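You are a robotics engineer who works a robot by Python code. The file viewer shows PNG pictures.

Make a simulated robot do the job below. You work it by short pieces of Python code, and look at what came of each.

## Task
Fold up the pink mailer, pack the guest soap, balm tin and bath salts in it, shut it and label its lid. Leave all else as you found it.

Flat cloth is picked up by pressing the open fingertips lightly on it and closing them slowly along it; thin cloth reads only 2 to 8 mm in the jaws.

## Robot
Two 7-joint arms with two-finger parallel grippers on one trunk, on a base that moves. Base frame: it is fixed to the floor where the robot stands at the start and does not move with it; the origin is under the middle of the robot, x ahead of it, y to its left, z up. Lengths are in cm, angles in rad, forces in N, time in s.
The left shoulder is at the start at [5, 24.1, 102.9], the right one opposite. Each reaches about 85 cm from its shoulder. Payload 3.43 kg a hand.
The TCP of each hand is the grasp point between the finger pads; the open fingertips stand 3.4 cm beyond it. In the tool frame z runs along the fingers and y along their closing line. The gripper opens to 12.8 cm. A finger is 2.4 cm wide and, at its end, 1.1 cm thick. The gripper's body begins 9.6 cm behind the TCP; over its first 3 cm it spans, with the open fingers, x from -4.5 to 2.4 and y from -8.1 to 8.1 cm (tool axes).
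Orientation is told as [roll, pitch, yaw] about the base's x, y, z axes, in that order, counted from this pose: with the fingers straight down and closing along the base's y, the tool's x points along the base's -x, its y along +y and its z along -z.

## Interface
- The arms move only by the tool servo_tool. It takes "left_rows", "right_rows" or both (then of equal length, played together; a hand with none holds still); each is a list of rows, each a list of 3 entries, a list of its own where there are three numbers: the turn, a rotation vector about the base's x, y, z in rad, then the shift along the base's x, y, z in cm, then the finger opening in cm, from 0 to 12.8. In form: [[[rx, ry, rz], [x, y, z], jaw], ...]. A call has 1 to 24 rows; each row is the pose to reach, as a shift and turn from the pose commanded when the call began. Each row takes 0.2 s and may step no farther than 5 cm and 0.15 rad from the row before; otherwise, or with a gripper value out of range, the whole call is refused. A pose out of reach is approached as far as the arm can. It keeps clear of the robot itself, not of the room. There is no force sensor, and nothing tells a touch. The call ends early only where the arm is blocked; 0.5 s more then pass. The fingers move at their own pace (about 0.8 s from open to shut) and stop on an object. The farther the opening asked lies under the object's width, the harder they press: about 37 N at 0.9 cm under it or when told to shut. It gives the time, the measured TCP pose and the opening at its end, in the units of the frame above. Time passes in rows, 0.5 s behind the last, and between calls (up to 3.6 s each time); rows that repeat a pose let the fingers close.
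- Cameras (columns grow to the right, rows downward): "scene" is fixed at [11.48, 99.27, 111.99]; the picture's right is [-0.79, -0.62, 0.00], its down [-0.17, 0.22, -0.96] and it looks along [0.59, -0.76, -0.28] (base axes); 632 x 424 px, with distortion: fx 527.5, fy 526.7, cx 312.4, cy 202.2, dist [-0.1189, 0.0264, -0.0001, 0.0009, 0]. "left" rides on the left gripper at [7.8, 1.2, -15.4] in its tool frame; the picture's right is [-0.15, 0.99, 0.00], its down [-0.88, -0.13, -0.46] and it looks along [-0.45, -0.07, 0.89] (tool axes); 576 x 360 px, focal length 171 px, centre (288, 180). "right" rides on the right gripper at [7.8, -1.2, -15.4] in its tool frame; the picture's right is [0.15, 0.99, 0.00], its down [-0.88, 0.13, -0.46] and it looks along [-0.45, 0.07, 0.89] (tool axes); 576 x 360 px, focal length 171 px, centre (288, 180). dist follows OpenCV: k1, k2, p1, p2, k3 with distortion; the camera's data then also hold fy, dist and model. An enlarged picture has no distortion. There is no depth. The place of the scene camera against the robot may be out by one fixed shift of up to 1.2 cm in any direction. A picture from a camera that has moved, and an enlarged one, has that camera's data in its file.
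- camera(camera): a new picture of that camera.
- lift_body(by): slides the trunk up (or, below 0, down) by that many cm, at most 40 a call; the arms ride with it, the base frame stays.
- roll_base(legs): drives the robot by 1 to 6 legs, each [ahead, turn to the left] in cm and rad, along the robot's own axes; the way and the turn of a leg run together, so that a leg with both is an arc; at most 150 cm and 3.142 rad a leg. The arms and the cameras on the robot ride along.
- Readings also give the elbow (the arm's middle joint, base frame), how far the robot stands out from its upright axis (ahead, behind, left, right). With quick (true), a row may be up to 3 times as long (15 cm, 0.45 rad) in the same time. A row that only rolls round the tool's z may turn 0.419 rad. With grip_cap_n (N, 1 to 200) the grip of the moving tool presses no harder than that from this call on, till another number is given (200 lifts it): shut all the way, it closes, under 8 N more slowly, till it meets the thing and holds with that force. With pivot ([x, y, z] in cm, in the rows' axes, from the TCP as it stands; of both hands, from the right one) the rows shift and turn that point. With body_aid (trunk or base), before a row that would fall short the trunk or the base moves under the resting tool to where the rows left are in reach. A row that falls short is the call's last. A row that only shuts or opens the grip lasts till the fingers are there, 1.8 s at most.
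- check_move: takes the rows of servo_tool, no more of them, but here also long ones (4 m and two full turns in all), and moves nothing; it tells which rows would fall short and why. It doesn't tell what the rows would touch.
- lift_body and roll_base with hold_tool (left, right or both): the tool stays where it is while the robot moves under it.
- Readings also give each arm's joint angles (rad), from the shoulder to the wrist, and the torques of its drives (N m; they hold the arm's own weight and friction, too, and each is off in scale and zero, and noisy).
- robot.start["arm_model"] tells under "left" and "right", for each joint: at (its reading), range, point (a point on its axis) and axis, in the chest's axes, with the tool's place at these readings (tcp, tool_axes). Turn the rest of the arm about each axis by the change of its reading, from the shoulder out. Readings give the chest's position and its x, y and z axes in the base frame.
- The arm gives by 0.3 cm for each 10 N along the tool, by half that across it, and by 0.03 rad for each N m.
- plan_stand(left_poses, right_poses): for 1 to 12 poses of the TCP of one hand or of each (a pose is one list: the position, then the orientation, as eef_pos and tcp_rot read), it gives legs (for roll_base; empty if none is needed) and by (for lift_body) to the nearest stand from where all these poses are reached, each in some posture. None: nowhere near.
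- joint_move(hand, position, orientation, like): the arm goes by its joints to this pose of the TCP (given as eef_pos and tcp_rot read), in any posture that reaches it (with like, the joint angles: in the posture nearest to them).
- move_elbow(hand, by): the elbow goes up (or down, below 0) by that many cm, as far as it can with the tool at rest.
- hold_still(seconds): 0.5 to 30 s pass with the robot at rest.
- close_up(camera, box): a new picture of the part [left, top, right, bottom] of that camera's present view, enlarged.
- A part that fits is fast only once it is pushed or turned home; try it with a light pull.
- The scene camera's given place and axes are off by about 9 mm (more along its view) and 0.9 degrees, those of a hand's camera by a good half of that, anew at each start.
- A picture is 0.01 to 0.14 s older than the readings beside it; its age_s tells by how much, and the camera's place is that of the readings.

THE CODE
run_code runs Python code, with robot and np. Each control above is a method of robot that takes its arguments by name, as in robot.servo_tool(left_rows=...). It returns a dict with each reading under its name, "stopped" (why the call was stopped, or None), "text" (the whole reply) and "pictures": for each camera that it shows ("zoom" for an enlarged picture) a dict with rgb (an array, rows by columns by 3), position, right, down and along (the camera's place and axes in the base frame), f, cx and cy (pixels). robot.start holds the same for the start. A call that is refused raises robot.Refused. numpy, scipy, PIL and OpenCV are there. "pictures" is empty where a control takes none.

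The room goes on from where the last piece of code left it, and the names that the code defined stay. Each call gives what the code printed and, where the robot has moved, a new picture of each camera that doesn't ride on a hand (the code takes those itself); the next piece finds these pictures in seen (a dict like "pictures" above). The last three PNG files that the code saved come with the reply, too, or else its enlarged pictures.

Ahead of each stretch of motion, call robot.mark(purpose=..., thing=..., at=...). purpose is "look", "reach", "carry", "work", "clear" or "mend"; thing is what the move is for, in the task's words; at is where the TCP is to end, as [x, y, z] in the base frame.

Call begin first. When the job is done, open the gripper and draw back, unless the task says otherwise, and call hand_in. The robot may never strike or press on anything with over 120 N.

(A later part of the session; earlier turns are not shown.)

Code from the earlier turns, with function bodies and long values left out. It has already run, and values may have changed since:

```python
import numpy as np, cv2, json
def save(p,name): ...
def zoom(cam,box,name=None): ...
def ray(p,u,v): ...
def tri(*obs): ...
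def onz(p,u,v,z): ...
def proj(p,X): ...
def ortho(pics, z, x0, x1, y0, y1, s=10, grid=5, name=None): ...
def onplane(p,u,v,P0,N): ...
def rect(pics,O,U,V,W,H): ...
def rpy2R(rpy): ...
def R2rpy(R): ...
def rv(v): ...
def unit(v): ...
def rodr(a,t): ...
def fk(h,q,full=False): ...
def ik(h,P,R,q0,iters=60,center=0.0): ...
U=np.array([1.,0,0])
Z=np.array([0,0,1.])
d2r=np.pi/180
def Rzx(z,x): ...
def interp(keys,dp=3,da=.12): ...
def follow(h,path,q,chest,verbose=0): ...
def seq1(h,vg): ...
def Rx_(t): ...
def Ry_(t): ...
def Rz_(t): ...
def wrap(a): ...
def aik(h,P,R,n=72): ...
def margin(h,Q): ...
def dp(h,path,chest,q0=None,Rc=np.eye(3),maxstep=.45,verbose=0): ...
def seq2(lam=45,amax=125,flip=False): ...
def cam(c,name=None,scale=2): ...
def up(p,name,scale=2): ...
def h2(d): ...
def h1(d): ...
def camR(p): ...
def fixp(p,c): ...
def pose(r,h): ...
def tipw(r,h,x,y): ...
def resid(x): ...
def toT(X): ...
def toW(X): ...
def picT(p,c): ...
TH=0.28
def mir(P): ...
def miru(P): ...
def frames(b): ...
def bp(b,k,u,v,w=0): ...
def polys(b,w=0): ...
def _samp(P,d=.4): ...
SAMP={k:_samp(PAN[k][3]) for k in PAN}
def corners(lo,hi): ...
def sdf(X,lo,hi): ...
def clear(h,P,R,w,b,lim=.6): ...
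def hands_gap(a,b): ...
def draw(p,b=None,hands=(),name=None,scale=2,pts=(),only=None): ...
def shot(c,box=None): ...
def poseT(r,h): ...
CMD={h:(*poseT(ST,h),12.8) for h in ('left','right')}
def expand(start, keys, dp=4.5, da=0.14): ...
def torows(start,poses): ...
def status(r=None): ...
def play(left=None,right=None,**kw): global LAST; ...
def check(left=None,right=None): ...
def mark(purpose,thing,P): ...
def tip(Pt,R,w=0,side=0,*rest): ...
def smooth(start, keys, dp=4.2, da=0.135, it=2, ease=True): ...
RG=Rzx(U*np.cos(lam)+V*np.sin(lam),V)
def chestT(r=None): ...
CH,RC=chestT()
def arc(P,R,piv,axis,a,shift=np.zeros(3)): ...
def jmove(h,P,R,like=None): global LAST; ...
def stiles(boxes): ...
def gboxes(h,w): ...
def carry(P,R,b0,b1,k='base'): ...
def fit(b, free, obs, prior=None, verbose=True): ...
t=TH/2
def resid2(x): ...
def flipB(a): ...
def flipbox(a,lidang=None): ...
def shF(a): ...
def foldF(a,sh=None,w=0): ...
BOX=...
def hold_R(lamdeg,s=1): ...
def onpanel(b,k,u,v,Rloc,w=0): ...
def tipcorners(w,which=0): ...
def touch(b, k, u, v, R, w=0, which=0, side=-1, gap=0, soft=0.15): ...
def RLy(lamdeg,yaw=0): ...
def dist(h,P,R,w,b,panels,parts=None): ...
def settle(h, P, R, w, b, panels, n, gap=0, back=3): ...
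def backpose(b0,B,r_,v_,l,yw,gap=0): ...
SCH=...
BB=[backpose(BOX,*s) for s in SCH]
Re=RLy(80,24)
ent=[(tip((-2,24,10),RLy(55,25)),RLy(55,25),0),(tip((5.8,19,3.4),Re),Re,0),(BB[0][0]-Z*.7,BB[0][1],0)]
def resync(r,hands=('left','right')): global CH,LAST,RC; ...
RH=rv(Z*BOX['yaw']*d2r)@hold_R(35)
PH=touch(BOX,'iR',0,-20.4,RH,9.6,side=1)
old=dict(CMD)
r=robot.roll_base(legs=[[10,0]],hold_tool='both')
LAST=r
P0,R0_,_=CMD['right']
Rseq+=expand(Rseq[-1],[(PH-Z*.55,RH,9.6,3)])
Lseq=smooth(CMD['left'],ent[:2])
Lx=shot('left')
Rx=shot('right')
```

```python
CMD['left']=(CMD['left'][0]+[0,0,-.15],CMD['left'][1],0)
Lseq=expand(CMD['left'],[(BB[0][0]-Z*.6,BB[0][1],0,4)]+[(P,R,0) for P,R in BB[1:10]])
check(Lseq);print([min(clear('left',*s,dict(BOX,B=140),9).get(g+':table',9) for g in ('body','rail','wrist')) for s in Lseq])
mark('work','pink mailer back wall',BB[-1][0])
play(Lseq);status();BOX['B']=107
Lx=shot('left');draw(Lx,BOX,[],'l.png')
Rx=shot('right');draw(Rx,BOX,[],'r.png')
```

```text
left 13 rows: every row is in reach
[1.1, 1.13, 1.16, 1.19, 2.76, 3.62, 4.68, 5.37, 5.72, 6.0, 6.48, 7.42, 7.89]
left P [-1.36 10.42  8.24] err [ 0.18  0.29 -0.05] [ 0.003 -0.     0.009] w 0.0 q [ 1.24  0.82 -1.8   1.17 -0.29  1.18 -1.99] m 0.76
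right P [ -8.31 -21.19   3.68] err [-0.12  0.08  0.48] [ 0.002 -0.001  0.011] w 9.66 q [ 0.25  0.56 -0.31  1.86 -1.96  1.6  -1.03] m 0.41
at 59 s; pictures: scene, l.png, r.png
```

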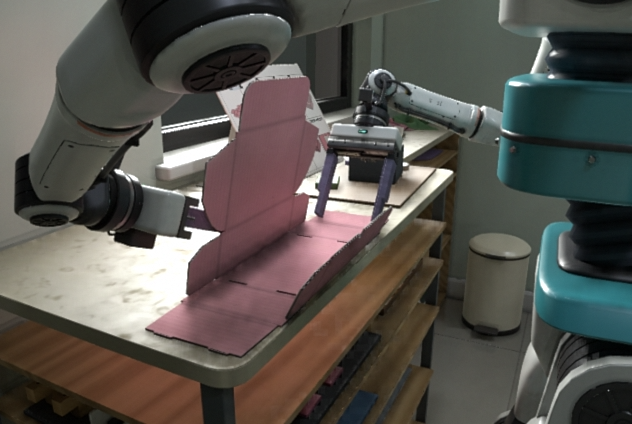

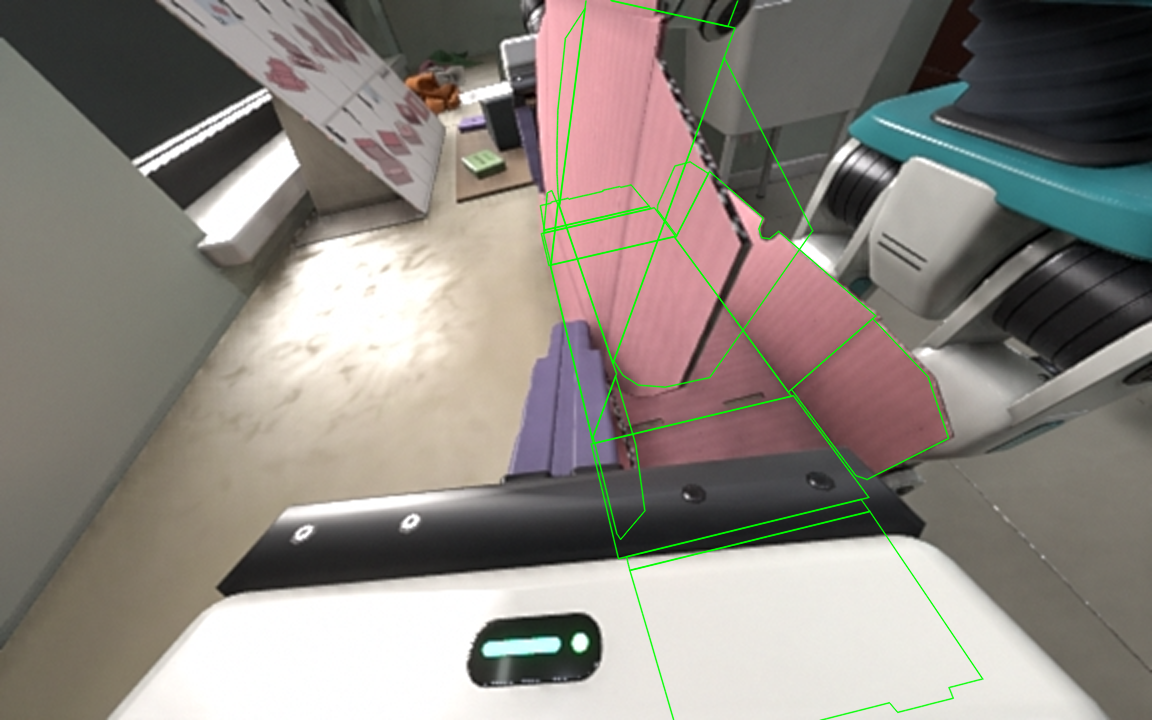

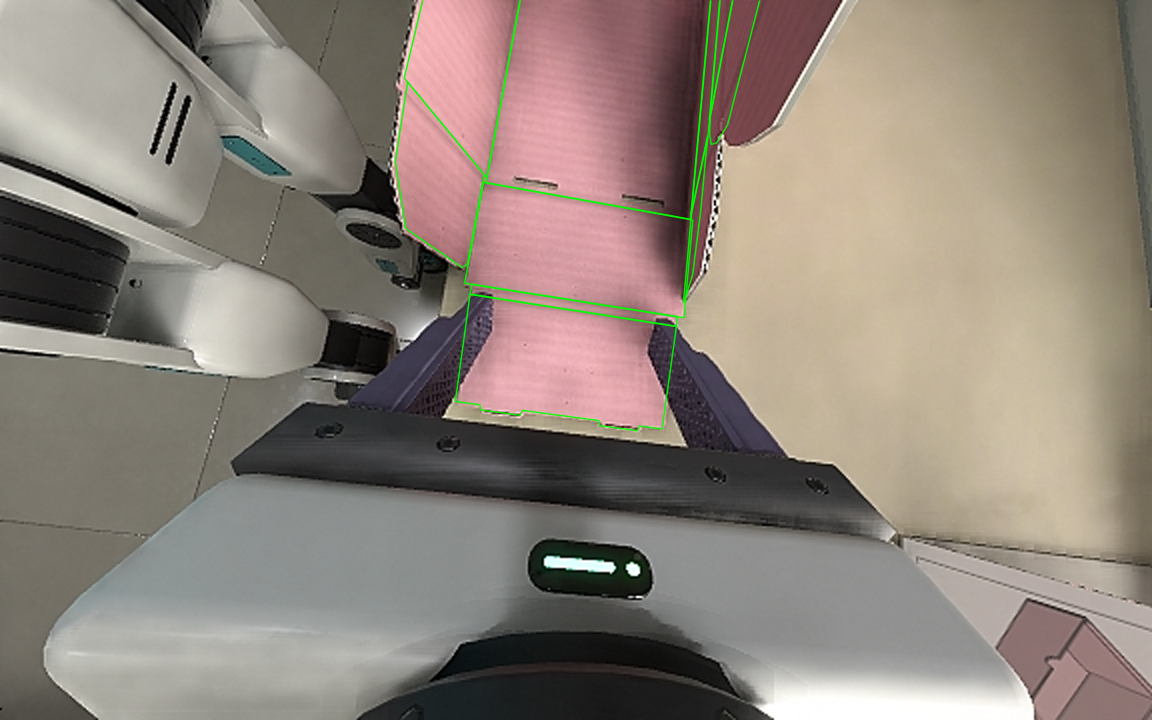

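```python
Lseq=[(P-U*.3*(1-i/8),R,0) for i,(P,R) in enumerate(BB[10:])]
Lseq=expand(CMD['left'],Lseq)
play(Lseq);status();BOX['B']=152
Lx=shot('left');draw(Lx,BOX,[],'l.png')
Rx=shot('right');draw(Rx,BOX,[],'r.png')
Sx=shot('scene',[120,130,500,380]);draw(Sx,BOX,[],'d.png');
```

```text
left P [-5.59  9.62  6.59] err [0.19 0.17 0.78] [-0.014 -0.006  0.008] w 0.0 q [ 1.46  0.99 -2.04  1.66 -0.56  0.7  -1.65] m 0.53
right P [ -8.33 -21.19   3.68] err [-0.14  0.08  0.48] [ 0.002 -0.002  0.01 ] w 9.64 q [ 0.26  0.55 -0.31  1.87 -1.96  1.6  -1.03] m 0.41
at 63 s; pictures: scene, l.png, r.png, d.png
```

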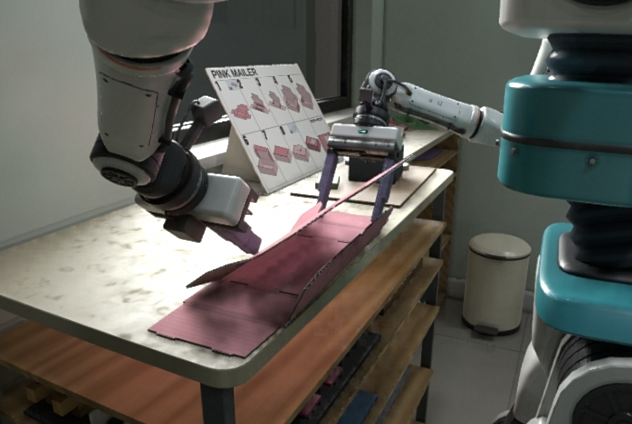

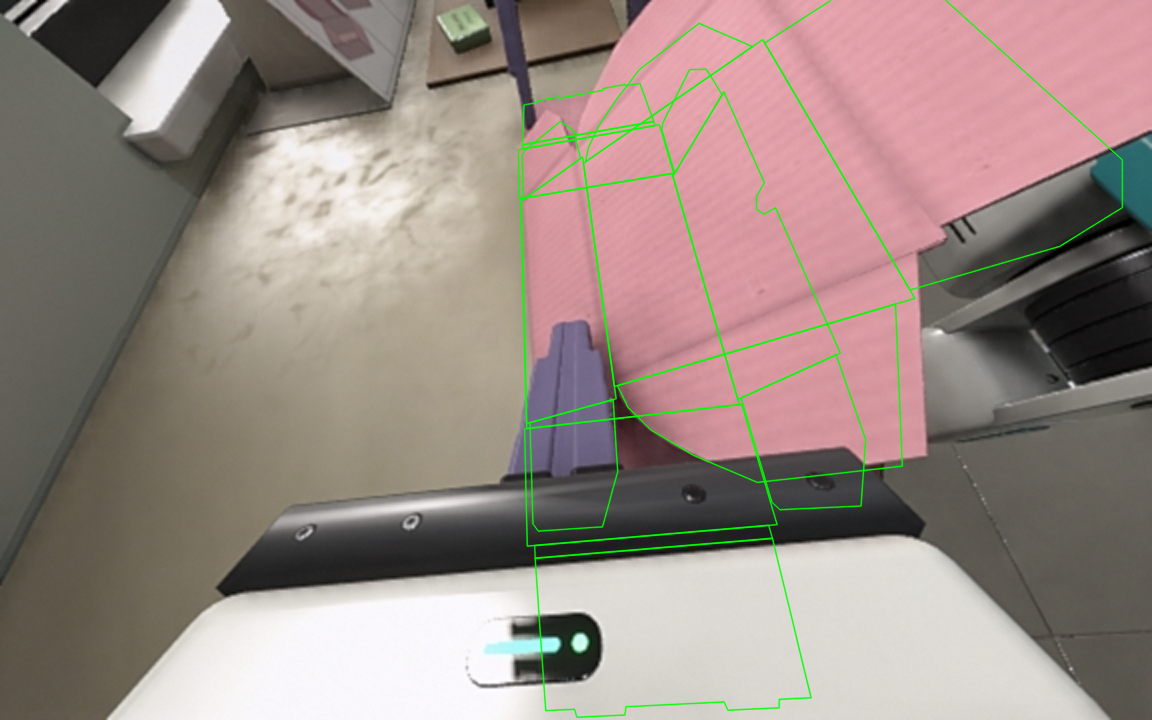

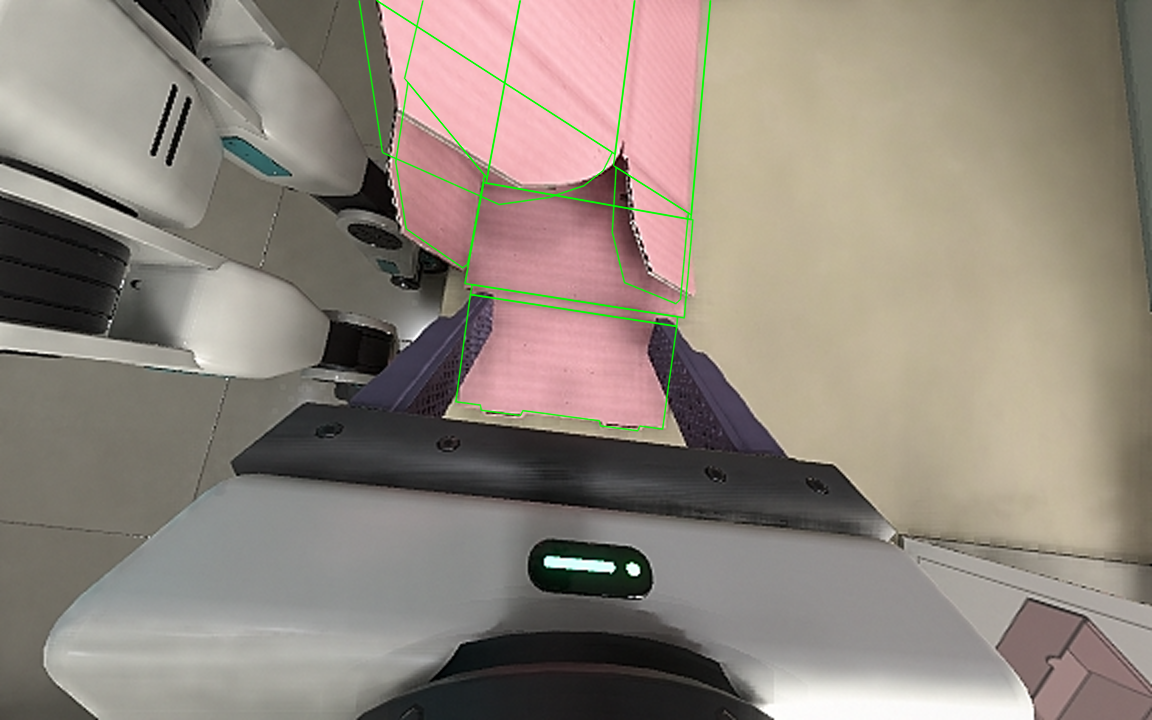

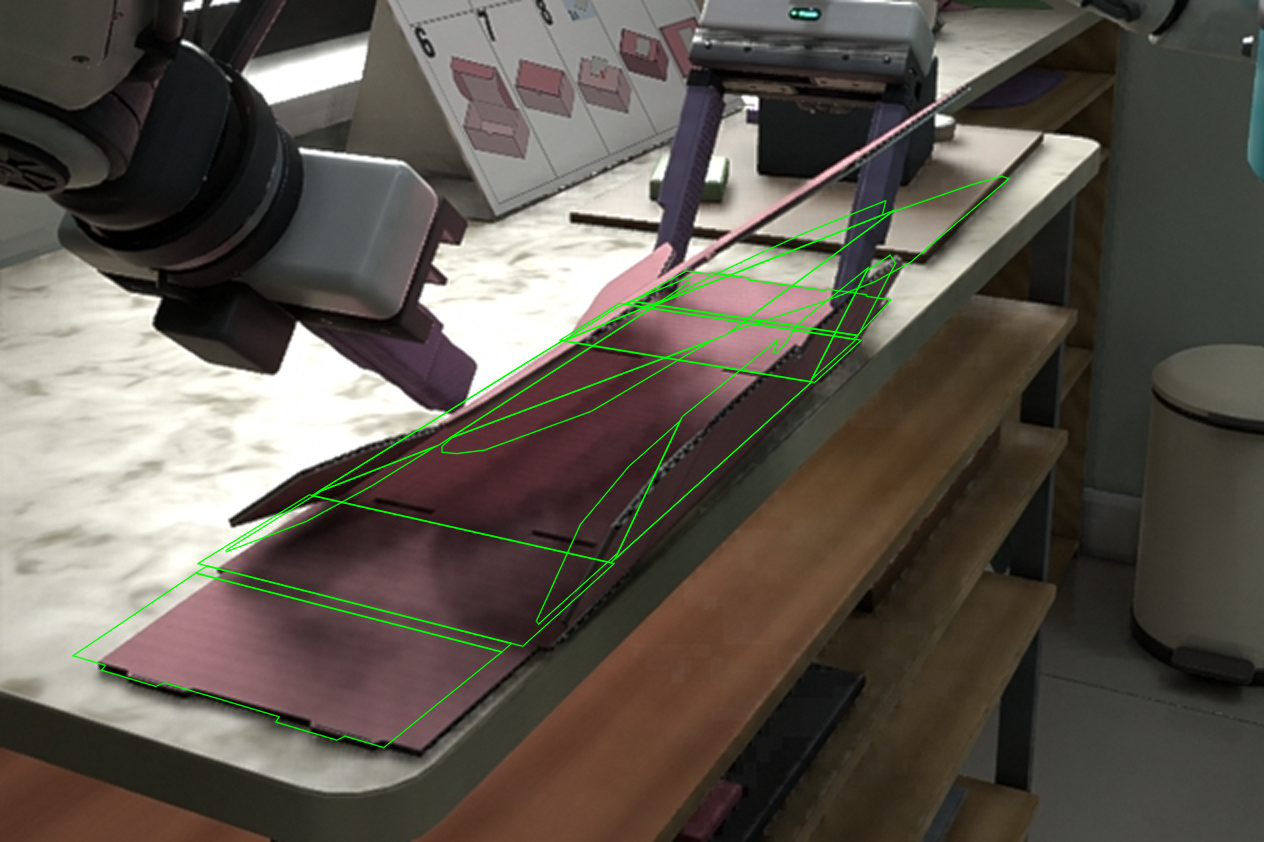

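```python
print(LAST['left_joint torques'])
BOX=fit(dict(BOX,B=143),['u','v','yaw','B','F','eBL'],[(Sx,2,[('base',3.65,10.15,t,404,505),('base',-3.65,10.15,t,562,538),('iL',-6.35,25.05,t,421,750),('iL',6.35,25.05,t,100,664),('tuck',33.8,-6.9,0,968,88),('eBL',7.65,17,0,232,523)]),
(Lx,2,[('lid',27.3,9.7,-t,945,237),('fL',24.7,15.7,-t,927,456)]),(Rx,2,[('base',-3.65,-10.15,t,540,183),('iR',6.35,-25.05,t,662,428),('eFR',-12.05,-17,t,403,229)])])
draw(shot('right',[270,60,390,170]),None,[],'r.png')
draw(shot('scene',[170,240,276,311]),None,[],'d.png')
draw(Sx,BOX,[],'d2.png');
```

```text
[3.25, -0.82, 0.06, 0.22, -1.35, 0.59, 0.0]
{'u': -8.82, 'v': 0.01, 'yaw': 1.66, 'B': 142.52, 'F': 65.52, 'eBL': -11.19} rms cm 0.145 max 0.49
at 63 s; pictures: r.png, d.png, d2.png
```

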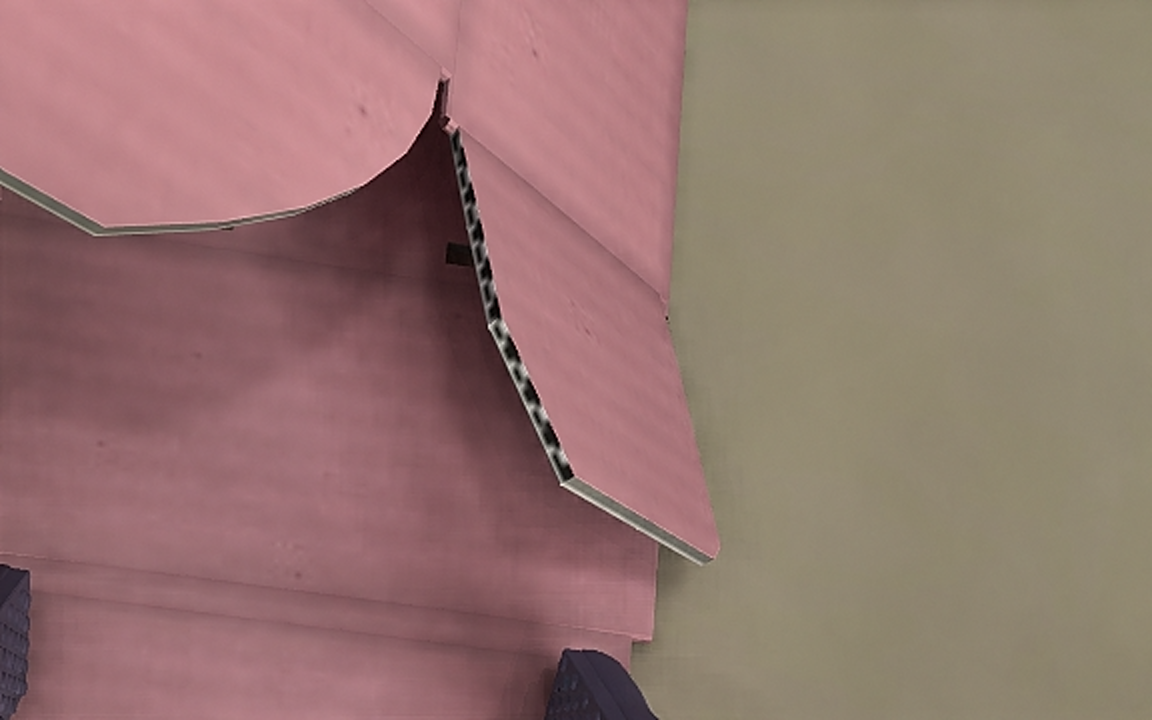

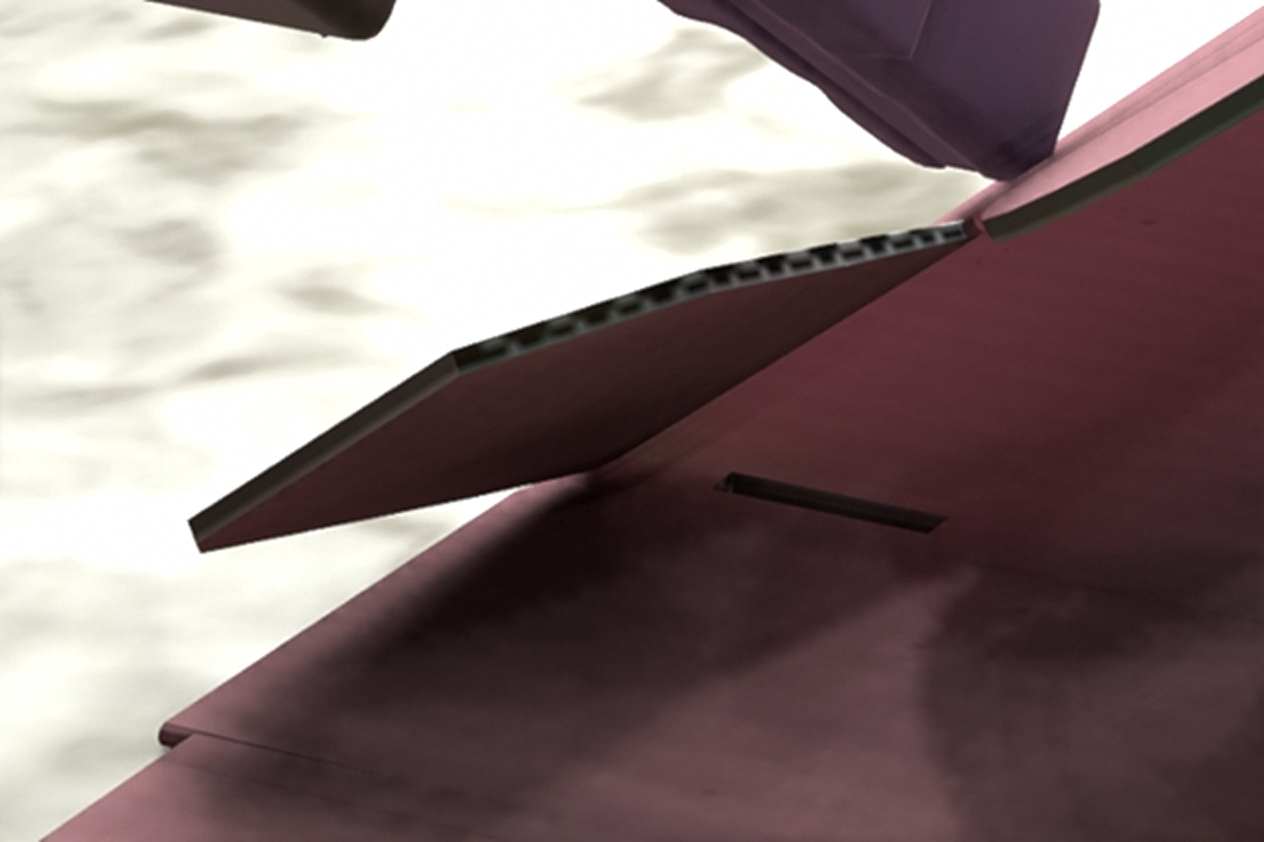

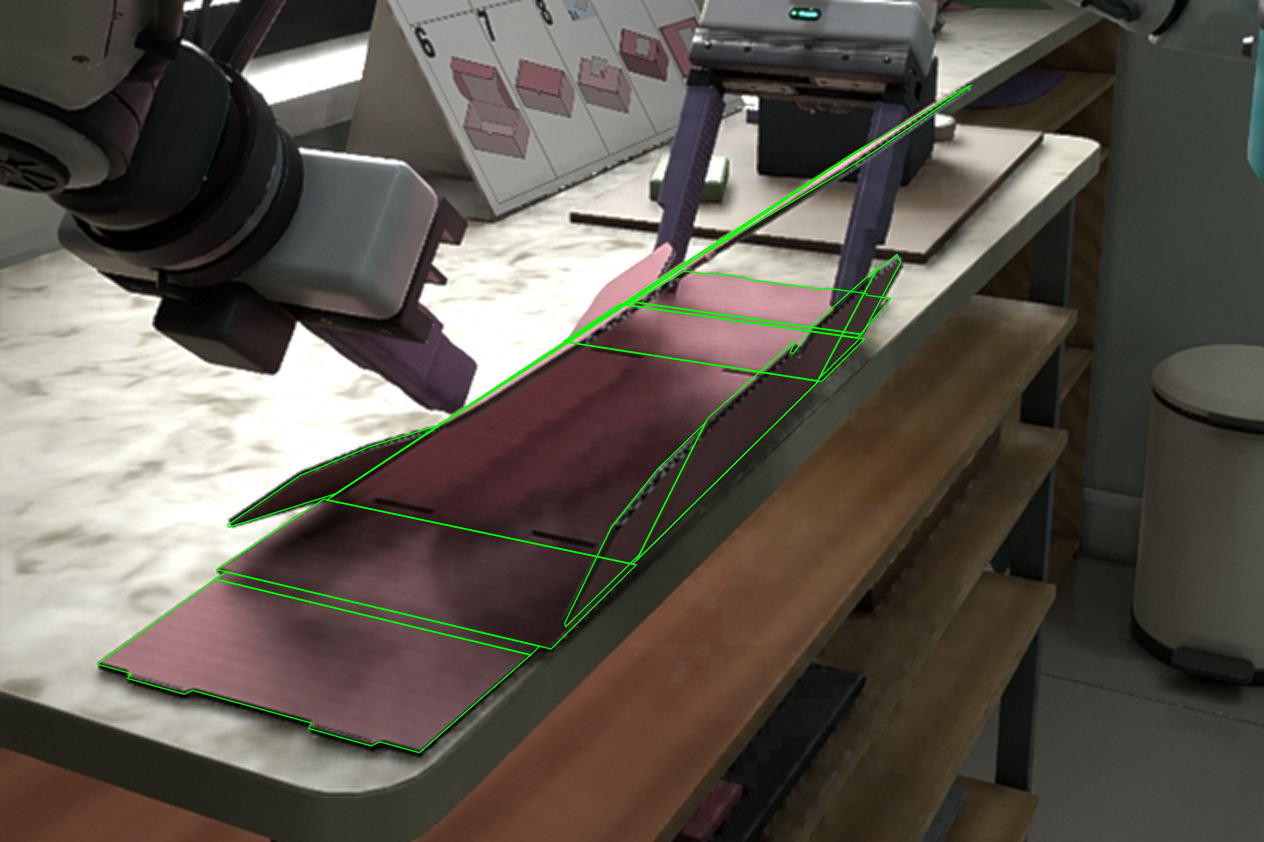

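```python
BOX.update(eBL=0,eBR=0)
BBr=[backpose(BOX,*s) for s in [(139,6,7.5,55,0),(130,6,7.5,58,-2),(120,6,7.5,62,-4),(110,6,7.5,66,-6),(100,6.4,7.5,70,-7),(90,7.1,7.5,73,-6),(80,8.2,7.5,75,-4),(70,9,7.5,77,-1),(60,9.8,8,78,3),(52,10.3,9,79,7)]]
Lseq=expand(CMD['left'],[(P,R,0) for P,R in BBr])
check(Lseq)
mark('clear','pink mailer back wall',Lseq[-1][0])
play(Lseq);status();BOX['B']=70
Lx=shot('left');draw(Lx,BOX,[],'l.png')
Rx=shot('right');draw(Rx,BOX,[],'r.png')
Sx=shot('scene',[80,60,500,380]);draw(Sx,BOX,[],'d.png');
```

```text
left 10 rows: every row is in reach
left P [ 5.9  13.35  6.83] err [-0.19  0.23  0.14] [-0.002  0.001 -0.   ] w 0.0 q [ 1.06  0.68 -1.67  0.76 -0.02  1.28 -2.12] m 0.72
right P [ -8.32 -21.25   3.83] err [-0.13  0.02  0.63] [ 0.002 -0.001  0.011] w 9.65 q [ 0.26  0.56 -0.3   1.87 -1.96  1.6  -1.03] m 0.40
at 66 s; pictures: scene, l.png, r.png, d.png
```

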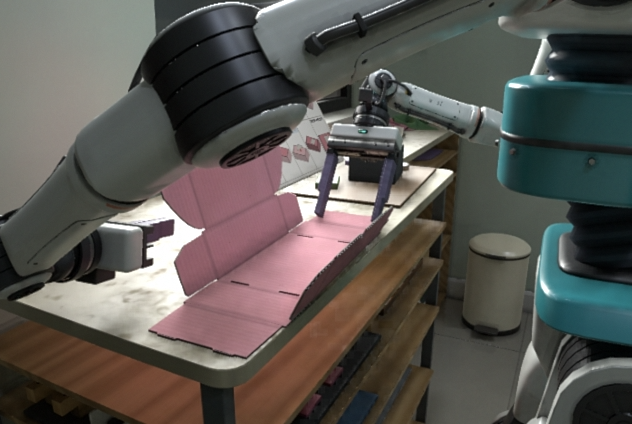

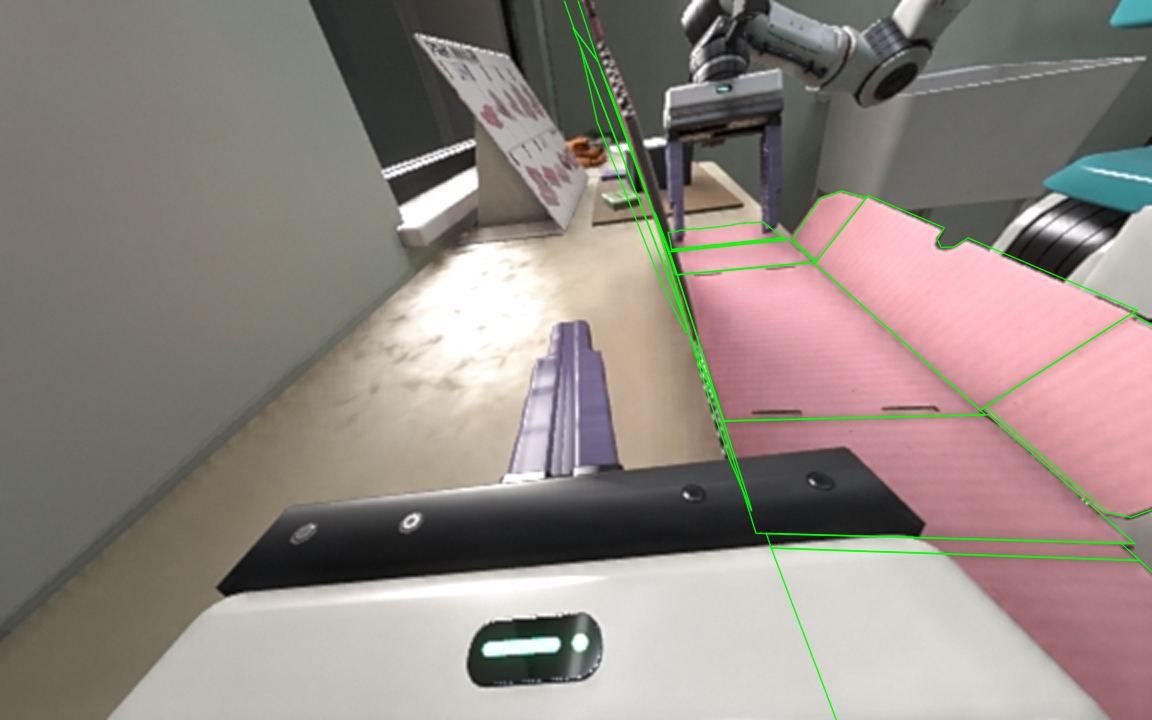

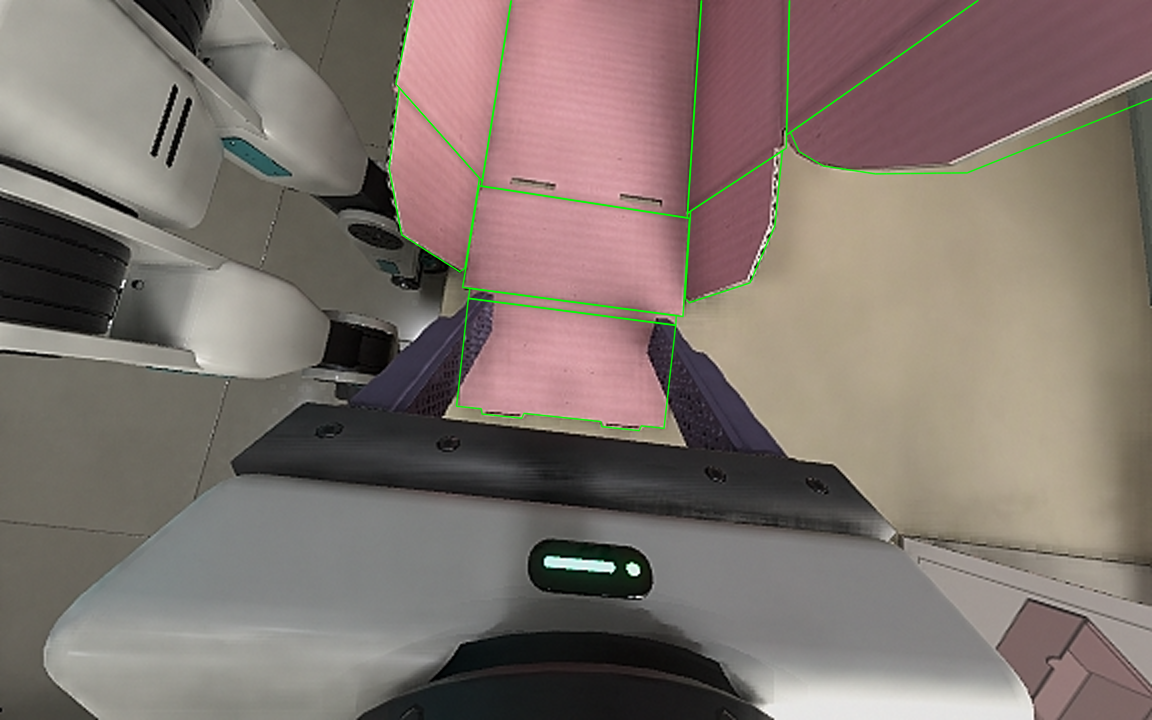

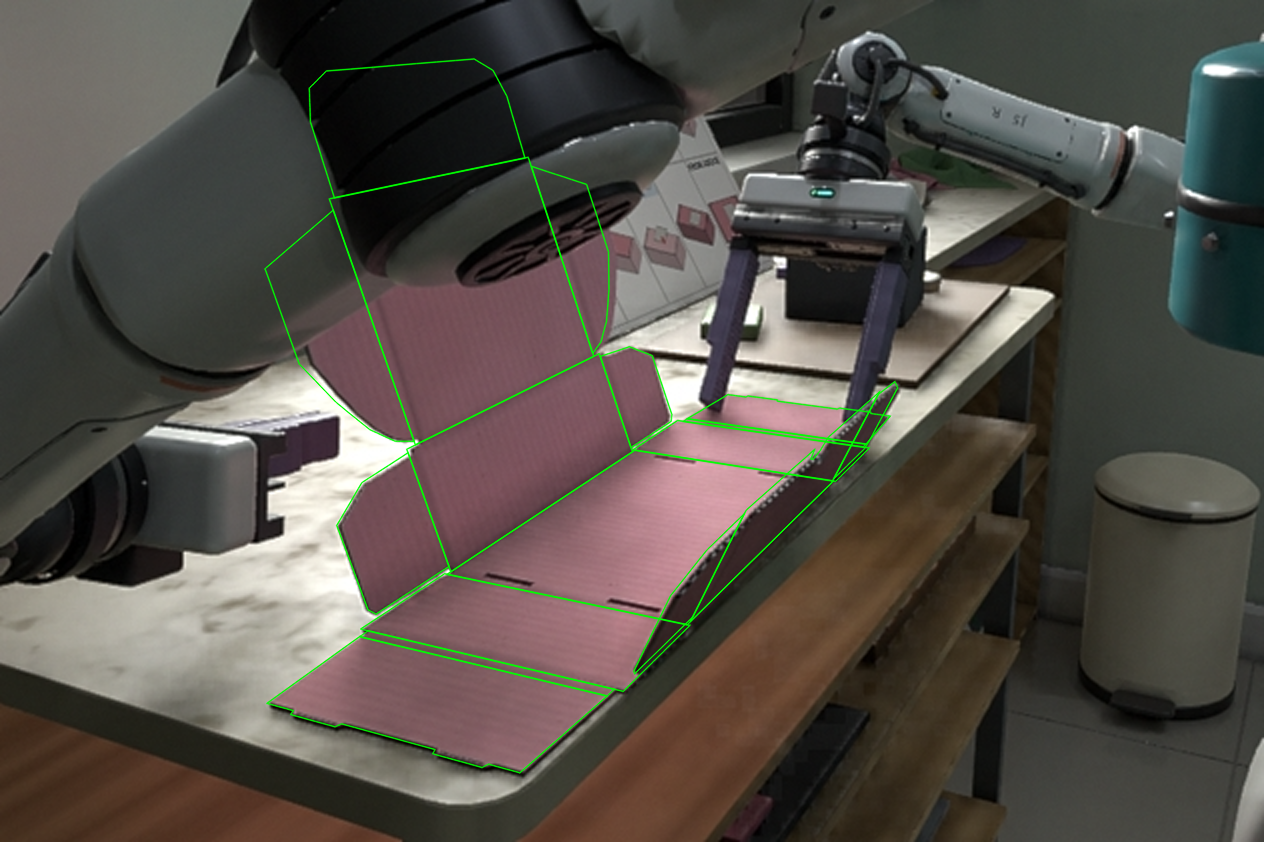

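```python
BOX=fit(BOX,['u','v','yaw','B','F','lid'],[(Sx,2,[('base',3.65,10.15,t,509,579),('base',-3.65,10.15,t,633,604),('base',3.65,-10.15,t,675,459),('iL',-6.35,25.05,t,522,770),('iL',6.35,25.05,t,270,703),('eBL',12.05,17,t,343,526),('eBR',12.05,-17,t,653,355)]),
(Lx,2,[('base',3.65,10.15,t,777,412),('base',-3.65,10.15,t,909,408),('F',-12.78,0,t,946,248),('F',-13.85,10.45,t,1133,312)]),
(Rx,2,[('base',-3.65,-10.15,t,533,184),('base',3.65,-10.15,t,640,200),('eFR',-12.05,-17,t,403,232),('fR',19.9,-15.7,t,949,162),('eBR',12.05,-17,t,748,280)])])
Rloc=RG.copy()
def frontgrip(b,r_=3.0,v_=-6.5): return onpanel(b,'F',-6.95-r_,v_,Rloc)
PF,RF=frontgrip(BOX)
P0,R0_,_=CMD['right']
Rseq=smooth(CMD['right'],[(P0+[-1,0,5],R0_,7),(PF-RF[:,2]*7.5+Z*1,RF,3.5),(PF-RF[:,2]*3,RF,3),(PF,RF,3)],dp=3,it=1);Rseq+=[(PF,RF,0)]
print([clear('right',*s,BOX,.5) for s in Rseq])
def earpose(b0,k,e,hh,r_,R,gap=0,h='left'):
    b=dict(b0,**{k:e});su=1 if k[1]=='B' else -1;sv=1 if k[2]=='L' else -1
    P=touch(b,k,su*(6.95+hh),sv*(10.45+r_),R);n=frames(b)[k][0][:,2]
    return settle(h,P,R,0,b,[k],n,gap,back=1.5),R
EB=[(e,*earpose(BOX,'eBL',e,hh,r_,RLy(l,yw))) for e,hh,r_,l,yw in ((0,3.3,4.6,62,-8),(15,3.2,4.8,61,-6),(30,3,5,60,-4),(50,2.8,5.2,59,0),(70,2.6,5.3,58,3),(90,2.4,5.3,57,6),(110,2.2,5.3,57,8),(128,2.1,5.3,57,10),(143,2,5.3,57,11),(155,2,5.3,57,12))]
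for e,P,R in EB:print(e,P.round(1),clear('left',P,R,0,dict(BOX,eBL=e),1))
Pe=earpose(BOX,'eBL',0,3.3,4.6,EB[0][2],gap=.8)[0]
Lseq=smooth(CMD['left'],[(Pe+[1.2,0,1],EB[0][2],0),(Pe,EB[0][2],0)],dp=2)
print([clear('left',*s,BOX,.7) for s in Lseq])
check(Lseq+[(P,R,0) for _,P,R in EB],Rseq)
```

```text
{'u': -8.85, 'v': 0.02, 'yaw': 1.86, 'B': 70.85, 'F': 63.82, 'lid': 6.98} rms cm 0.098 max 0.34
[{}, {}, {}, {}, {'f-:eFR': 0.21}, {}, {}, {}, {}, {}, {'f+:F': -0.14, 'f-:F': -0.14, 'F+:F': -0.14, 'F-:F': -0.14, 'f+:eFR': -0.07, 'f-:eFR': -0.07, 'F+:eFR': -0.14, 'F-:eFR': -0.14}]
0 [ 0.4 18.7  3.7] {'f+:eBL': 0.0}
15 [-1.  18.8  4.1] {'f+:eBL': 0.0, 'f-:eBL': 0.92}
30 [-2.4 18.5  4.4] {'f+:eBL': 0.0, 'f-:eBL': 0.78}
50 [-4.  17.6  4.8] {'f+:eBL': 0.01, 'f-:eBL': 0.61}
70 [-5.2 16.   5. ] {'f+:eBL': 0.01, 'f-:eBL': 0.35}
90 [-6.3 14.3  5. ] {'f+:eBL': 0.01, 'f-:eBL': 0.1}
110 [-7.7 12.2  4.7] {'f+:eBL': 0.26, 'f-:eBL': 0.0}
128 [-7.1 10.6  4.4] {'f+:eBL': 0.49, 'f-:eBL': 0.0}
143 [-6.3  9.6  4.1] {'f+:base': 0.94, 'f-:base': 0.94, 'f+:eBL': 0.69, 'f-:eBL': 0.0}
155 [-5.4  8.7  4.2] {'f+:eBL': 0.82, 'f-:eBL': 0.0}
[{}, {}, {}, {}, {}, {}]
left 16 rows: every row is in reach
right 11 rows: every row is in reach
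at 66 s; pictures: scene
```

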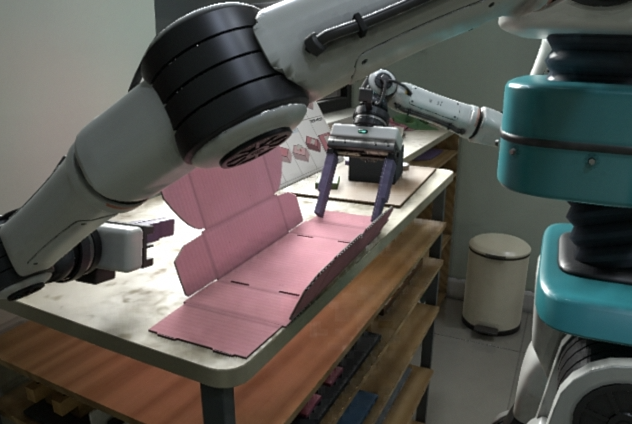

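```python
Rseq=smooth(CMD['right'],[(P0+[-.5,0,5.5],R0_,7),(PF-RF[:,2]*8+Z*2,RF,4),(PF-RF[:,2]*3,RF,3.4),(PF,RF,3.2)],dp=3,it=1);Rseq+=[(PF,RF,0)]
print([clear('right',*s,BOX,.5) for s in Rseq[:-1]])
mark('reach','pink mailer left back ear',Lseq[-1][0])
play(Lseq,Rseq);status()
Rx=shot('right');draw(Rx,BOX,[],'r0.png')
if .15<LAST['right_width']<.5:
    Lseq=expand(CMD['left'],[(P,R,0) for _,P,R in EB])
    mark('work','pink mailer left back ear',Lseq[-1][0])
    play(Lseq);status();BOX['eBL']=145
Lx=shot('left');draw(Lx,BOX,[],'l.png')
Rx=shot('right',[220,0,480,200]);draw(Rx,BOX,[],'r.png')
```

```text
[{}, {}, {}, {}, {}, {}, {}, {}, {}, {}]
left P [ 1.14 18.8   3.57] err [-0.05  0.07  0.09] [-0.002  0.002  0.   ] w 0.0 q [ 1.17  0.68 -1.82  0.66 -0.3   1.48 -2.14] m 0.53
right P [-17.96  -9.01   5.03] err [-0.07  0.17  0.04] [-0.002  0.001  0.   ] w 0.25 q [-0.24  0.42 -0.42  2.33 -2.4   1.15 -1.18] m 0.19
left P [-5.52  8.92  4.25] err [-0.12  0.17  0.04] [0.002 0.001 0.004] w 0.0 q [ 1.3   1.05 -1.97  1.72 -0.4   0.49 -1.78] m 0.60
right P [-17.97  -9.06   5.03] err [-0.08  0.12  0.04] [-0.003  0.003 -0.003] w 0.25 q [-0.24  0.42 -0.42  2.33 -2.41  1.16 -1.17] m 0.18
at 72 s; pictures: scene, r0.png, l.png, r.png
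```

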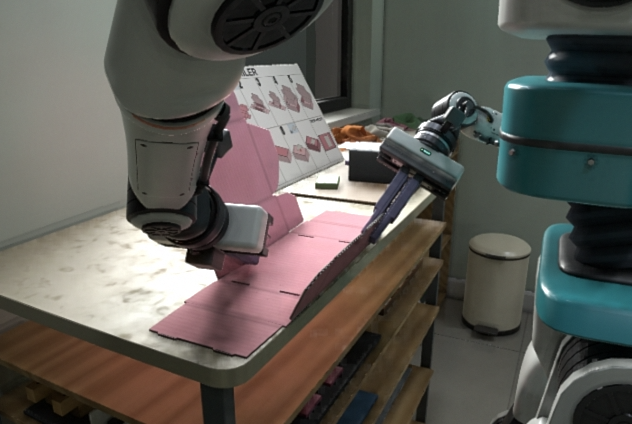

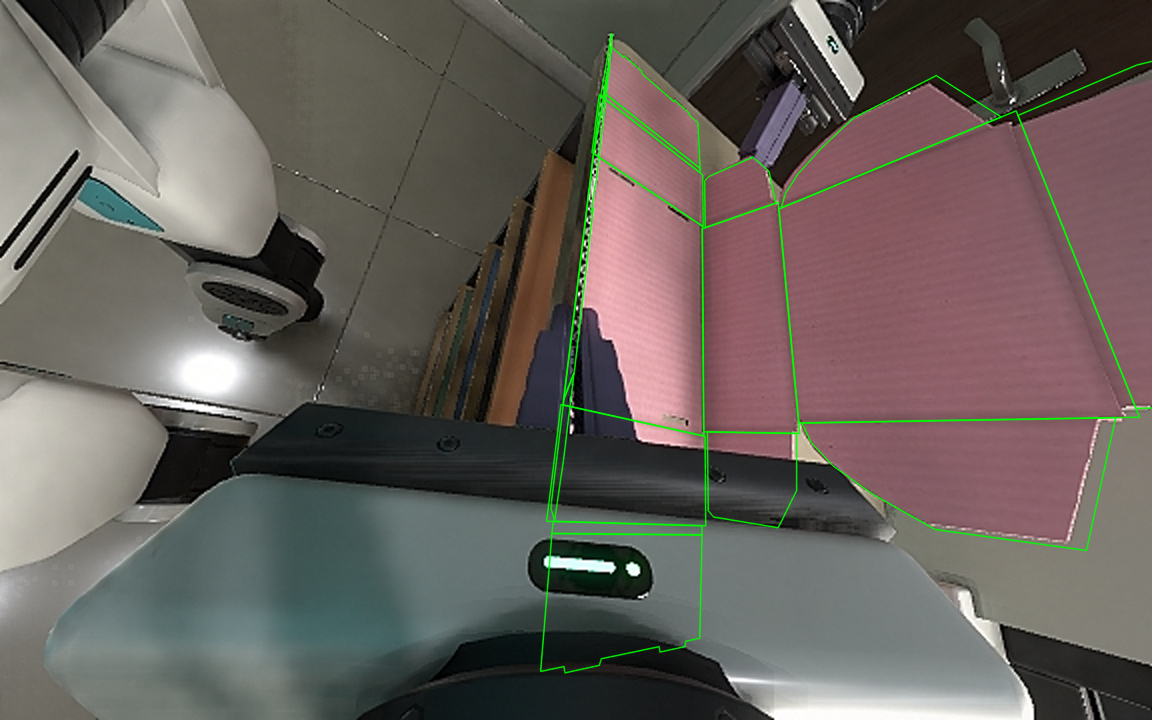

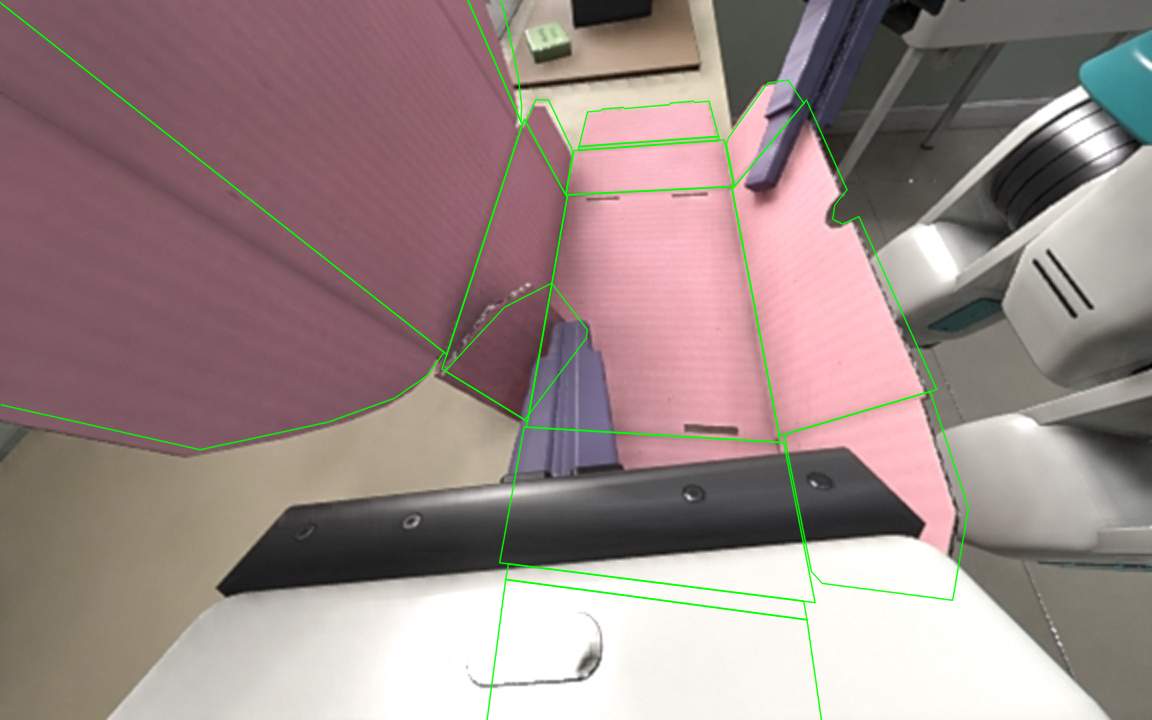

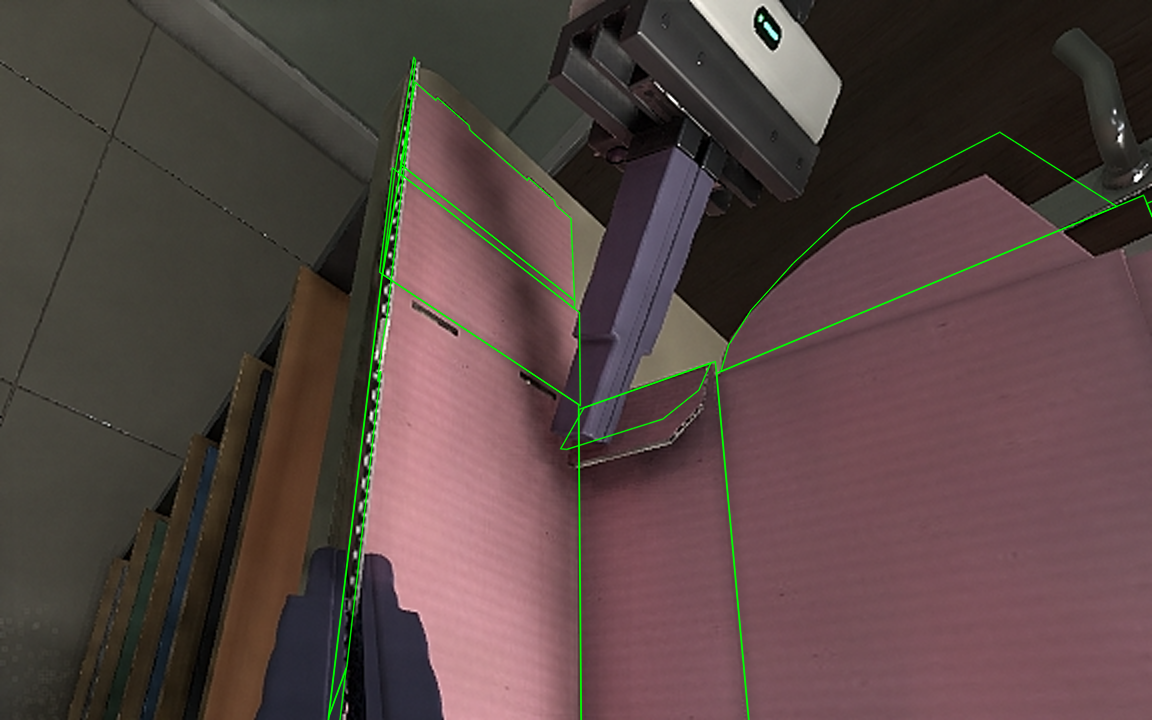

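```python
BOX=fit(BOX,['u','v','yaw','B','eBL','lid'],[(Lx,2,[('base',-3.65,10.15,t,711,430),('base',3.65,-10.15,t,603,198),('base',-3.65,-10.15,t,690,195),('eBL',12.05,17,0,530,286),('B',13.85,10.45,0,437,375),('fL',19.9,15.7,t,186,454)]),
(Rx,2,[('base',-3.65,10.15,t,435,319),('eBL',12.05,17,0,670,443),('eBL',7.65,17,0,578,466),('fL',24.7,15.7,t,986,176),('fL',19.9,15.7,t,847,228),('lid',27.3,9.7,t,1124,250)])])
```

```text
{'u': -8.86, 'v': 0.2, 'yaw': 2.06, 'B': 68.52, 'eBL': 156.18, 'lid': -2.15} rms cm 0.131 max 0.36
at 72 s; pictures: none, as the robot has not moved
```

```python
BOX.update(B=71,lid=3,F=64)
EF=[(e,*earpose(BOX,'eFL',e,hh,r_,RLy(l,yw))) for e,hh,r_,l,yw in ((0,3.6,4.6,60,14),(15,3.4,4.8,59,12),(30,3.2,5,58,9),(50,3,5.2,57,6),(70,3,5.3,56,3),(90,3,5.3,55,0),(110,3,5.3,55,-2),(128,3,5.3,55,-4),(143,3,5.3,55,-5),(156,3,5.3,55,-6))]
for e,P,R in EF:print(e,P.round(1),clear('left',P,R,0,dict(BOX,eFL=e,eBL=90),1))
Pe=earpose(BOX,'eFL',0,3.6,4.6,EF[0][2],gap=.8)[0]
back=[(P,R,0) for _,P,R in EB[8:4:-1]]
Lseq=expand(CMD['left'],back)
Lseq+=smooth(Lseq[-1],[(np.array([-9,19.5,6]),RLy(58,8),0),(np.array([-17,24,6.5]),RLy(60,12),0),(Pe+[-1.2,3.5,.7],EF[0][2],0),(Pe,EF[0][2],0)],dp=3.5,it=1)
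print([clear('left',*s,dict(BOX,eBL=90),.7) for s in Lseq[4:]])
check(Lseq+[(P,R,0) for _,P,R in EF])
mark('reach','pink mailer left front ear',Lseq[-1][0])
play(Lseq);status();BOX['eBL']=90
Lx=shot('left');draw(Lx,BOX,[],'l.png')
Rx=shot('right',[220,0,480,200]);draw(Rx,BOX,[],'r.png')
Sx=shot('scene',[120,130,500,380]);draw(Sx,BOX,[],'d.png');
```

```text
0 [-20.1  18.1   3.9] {'f+:eFL': 0.97, 'f-:eFL': 0.01}
15 [-18.6  18.3   4.4] {'f+:eFL': 0.86, 'f-:eFL': 0.0}
30 [-17.1  18.    4.9] {'f+:eFL': 0.66, 'f-:eFL': 0.01}
50 [-15.6  17.3   5.4] {'f+:eFL': 0.54, 'f-:eFL': 0.01}
70 [-14.4  15.8   5.9] {'f+:eFL': 0.28, 'f-:eFL': 0.0}
90 [-13.   14.2   6.1] {'f+:eFL': 0.07, 'f-:eFL': 0.01}
110 [-11.8  12.3   6. ] {'f+:eFL': 0.0, 'f-:eFL': 0.32}
128 [-12.3  10.6   5.7] {'f+:eFL': 0.01, 'f-:eFL': 0.47}
143 [-13.    9.4   5.5] {'f+:eFL': 0.0, 'f-:eFL': 0.63}
156 [-13.9   8.1   6. ] {'f+:eFL': 0.0, 'f-:eFL': 0.82}
[{}, {}, {}, {}, {}, {}, {}, {}]
left 22 rows: every row is in reach
left P [-20.94  18.09   3.63] err [-0.12  0.03  0.07] [-0.     0.002  0.002] w 0.0 q [ 1.04  1.53 -1.98  1.96 -0.22  0.61 -2.29] m 0.55
right P [-18.    -9.02   5.03] err [-0.11  0.15  0.04] [-0.003  0.003  0.001] w 0.25 q [-0.24  0.42 -0.42  2.32 -2.4   1.14 -1.18] m 0.19
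at 75 s; pictures: scene, l.png, r.png, d.png
```

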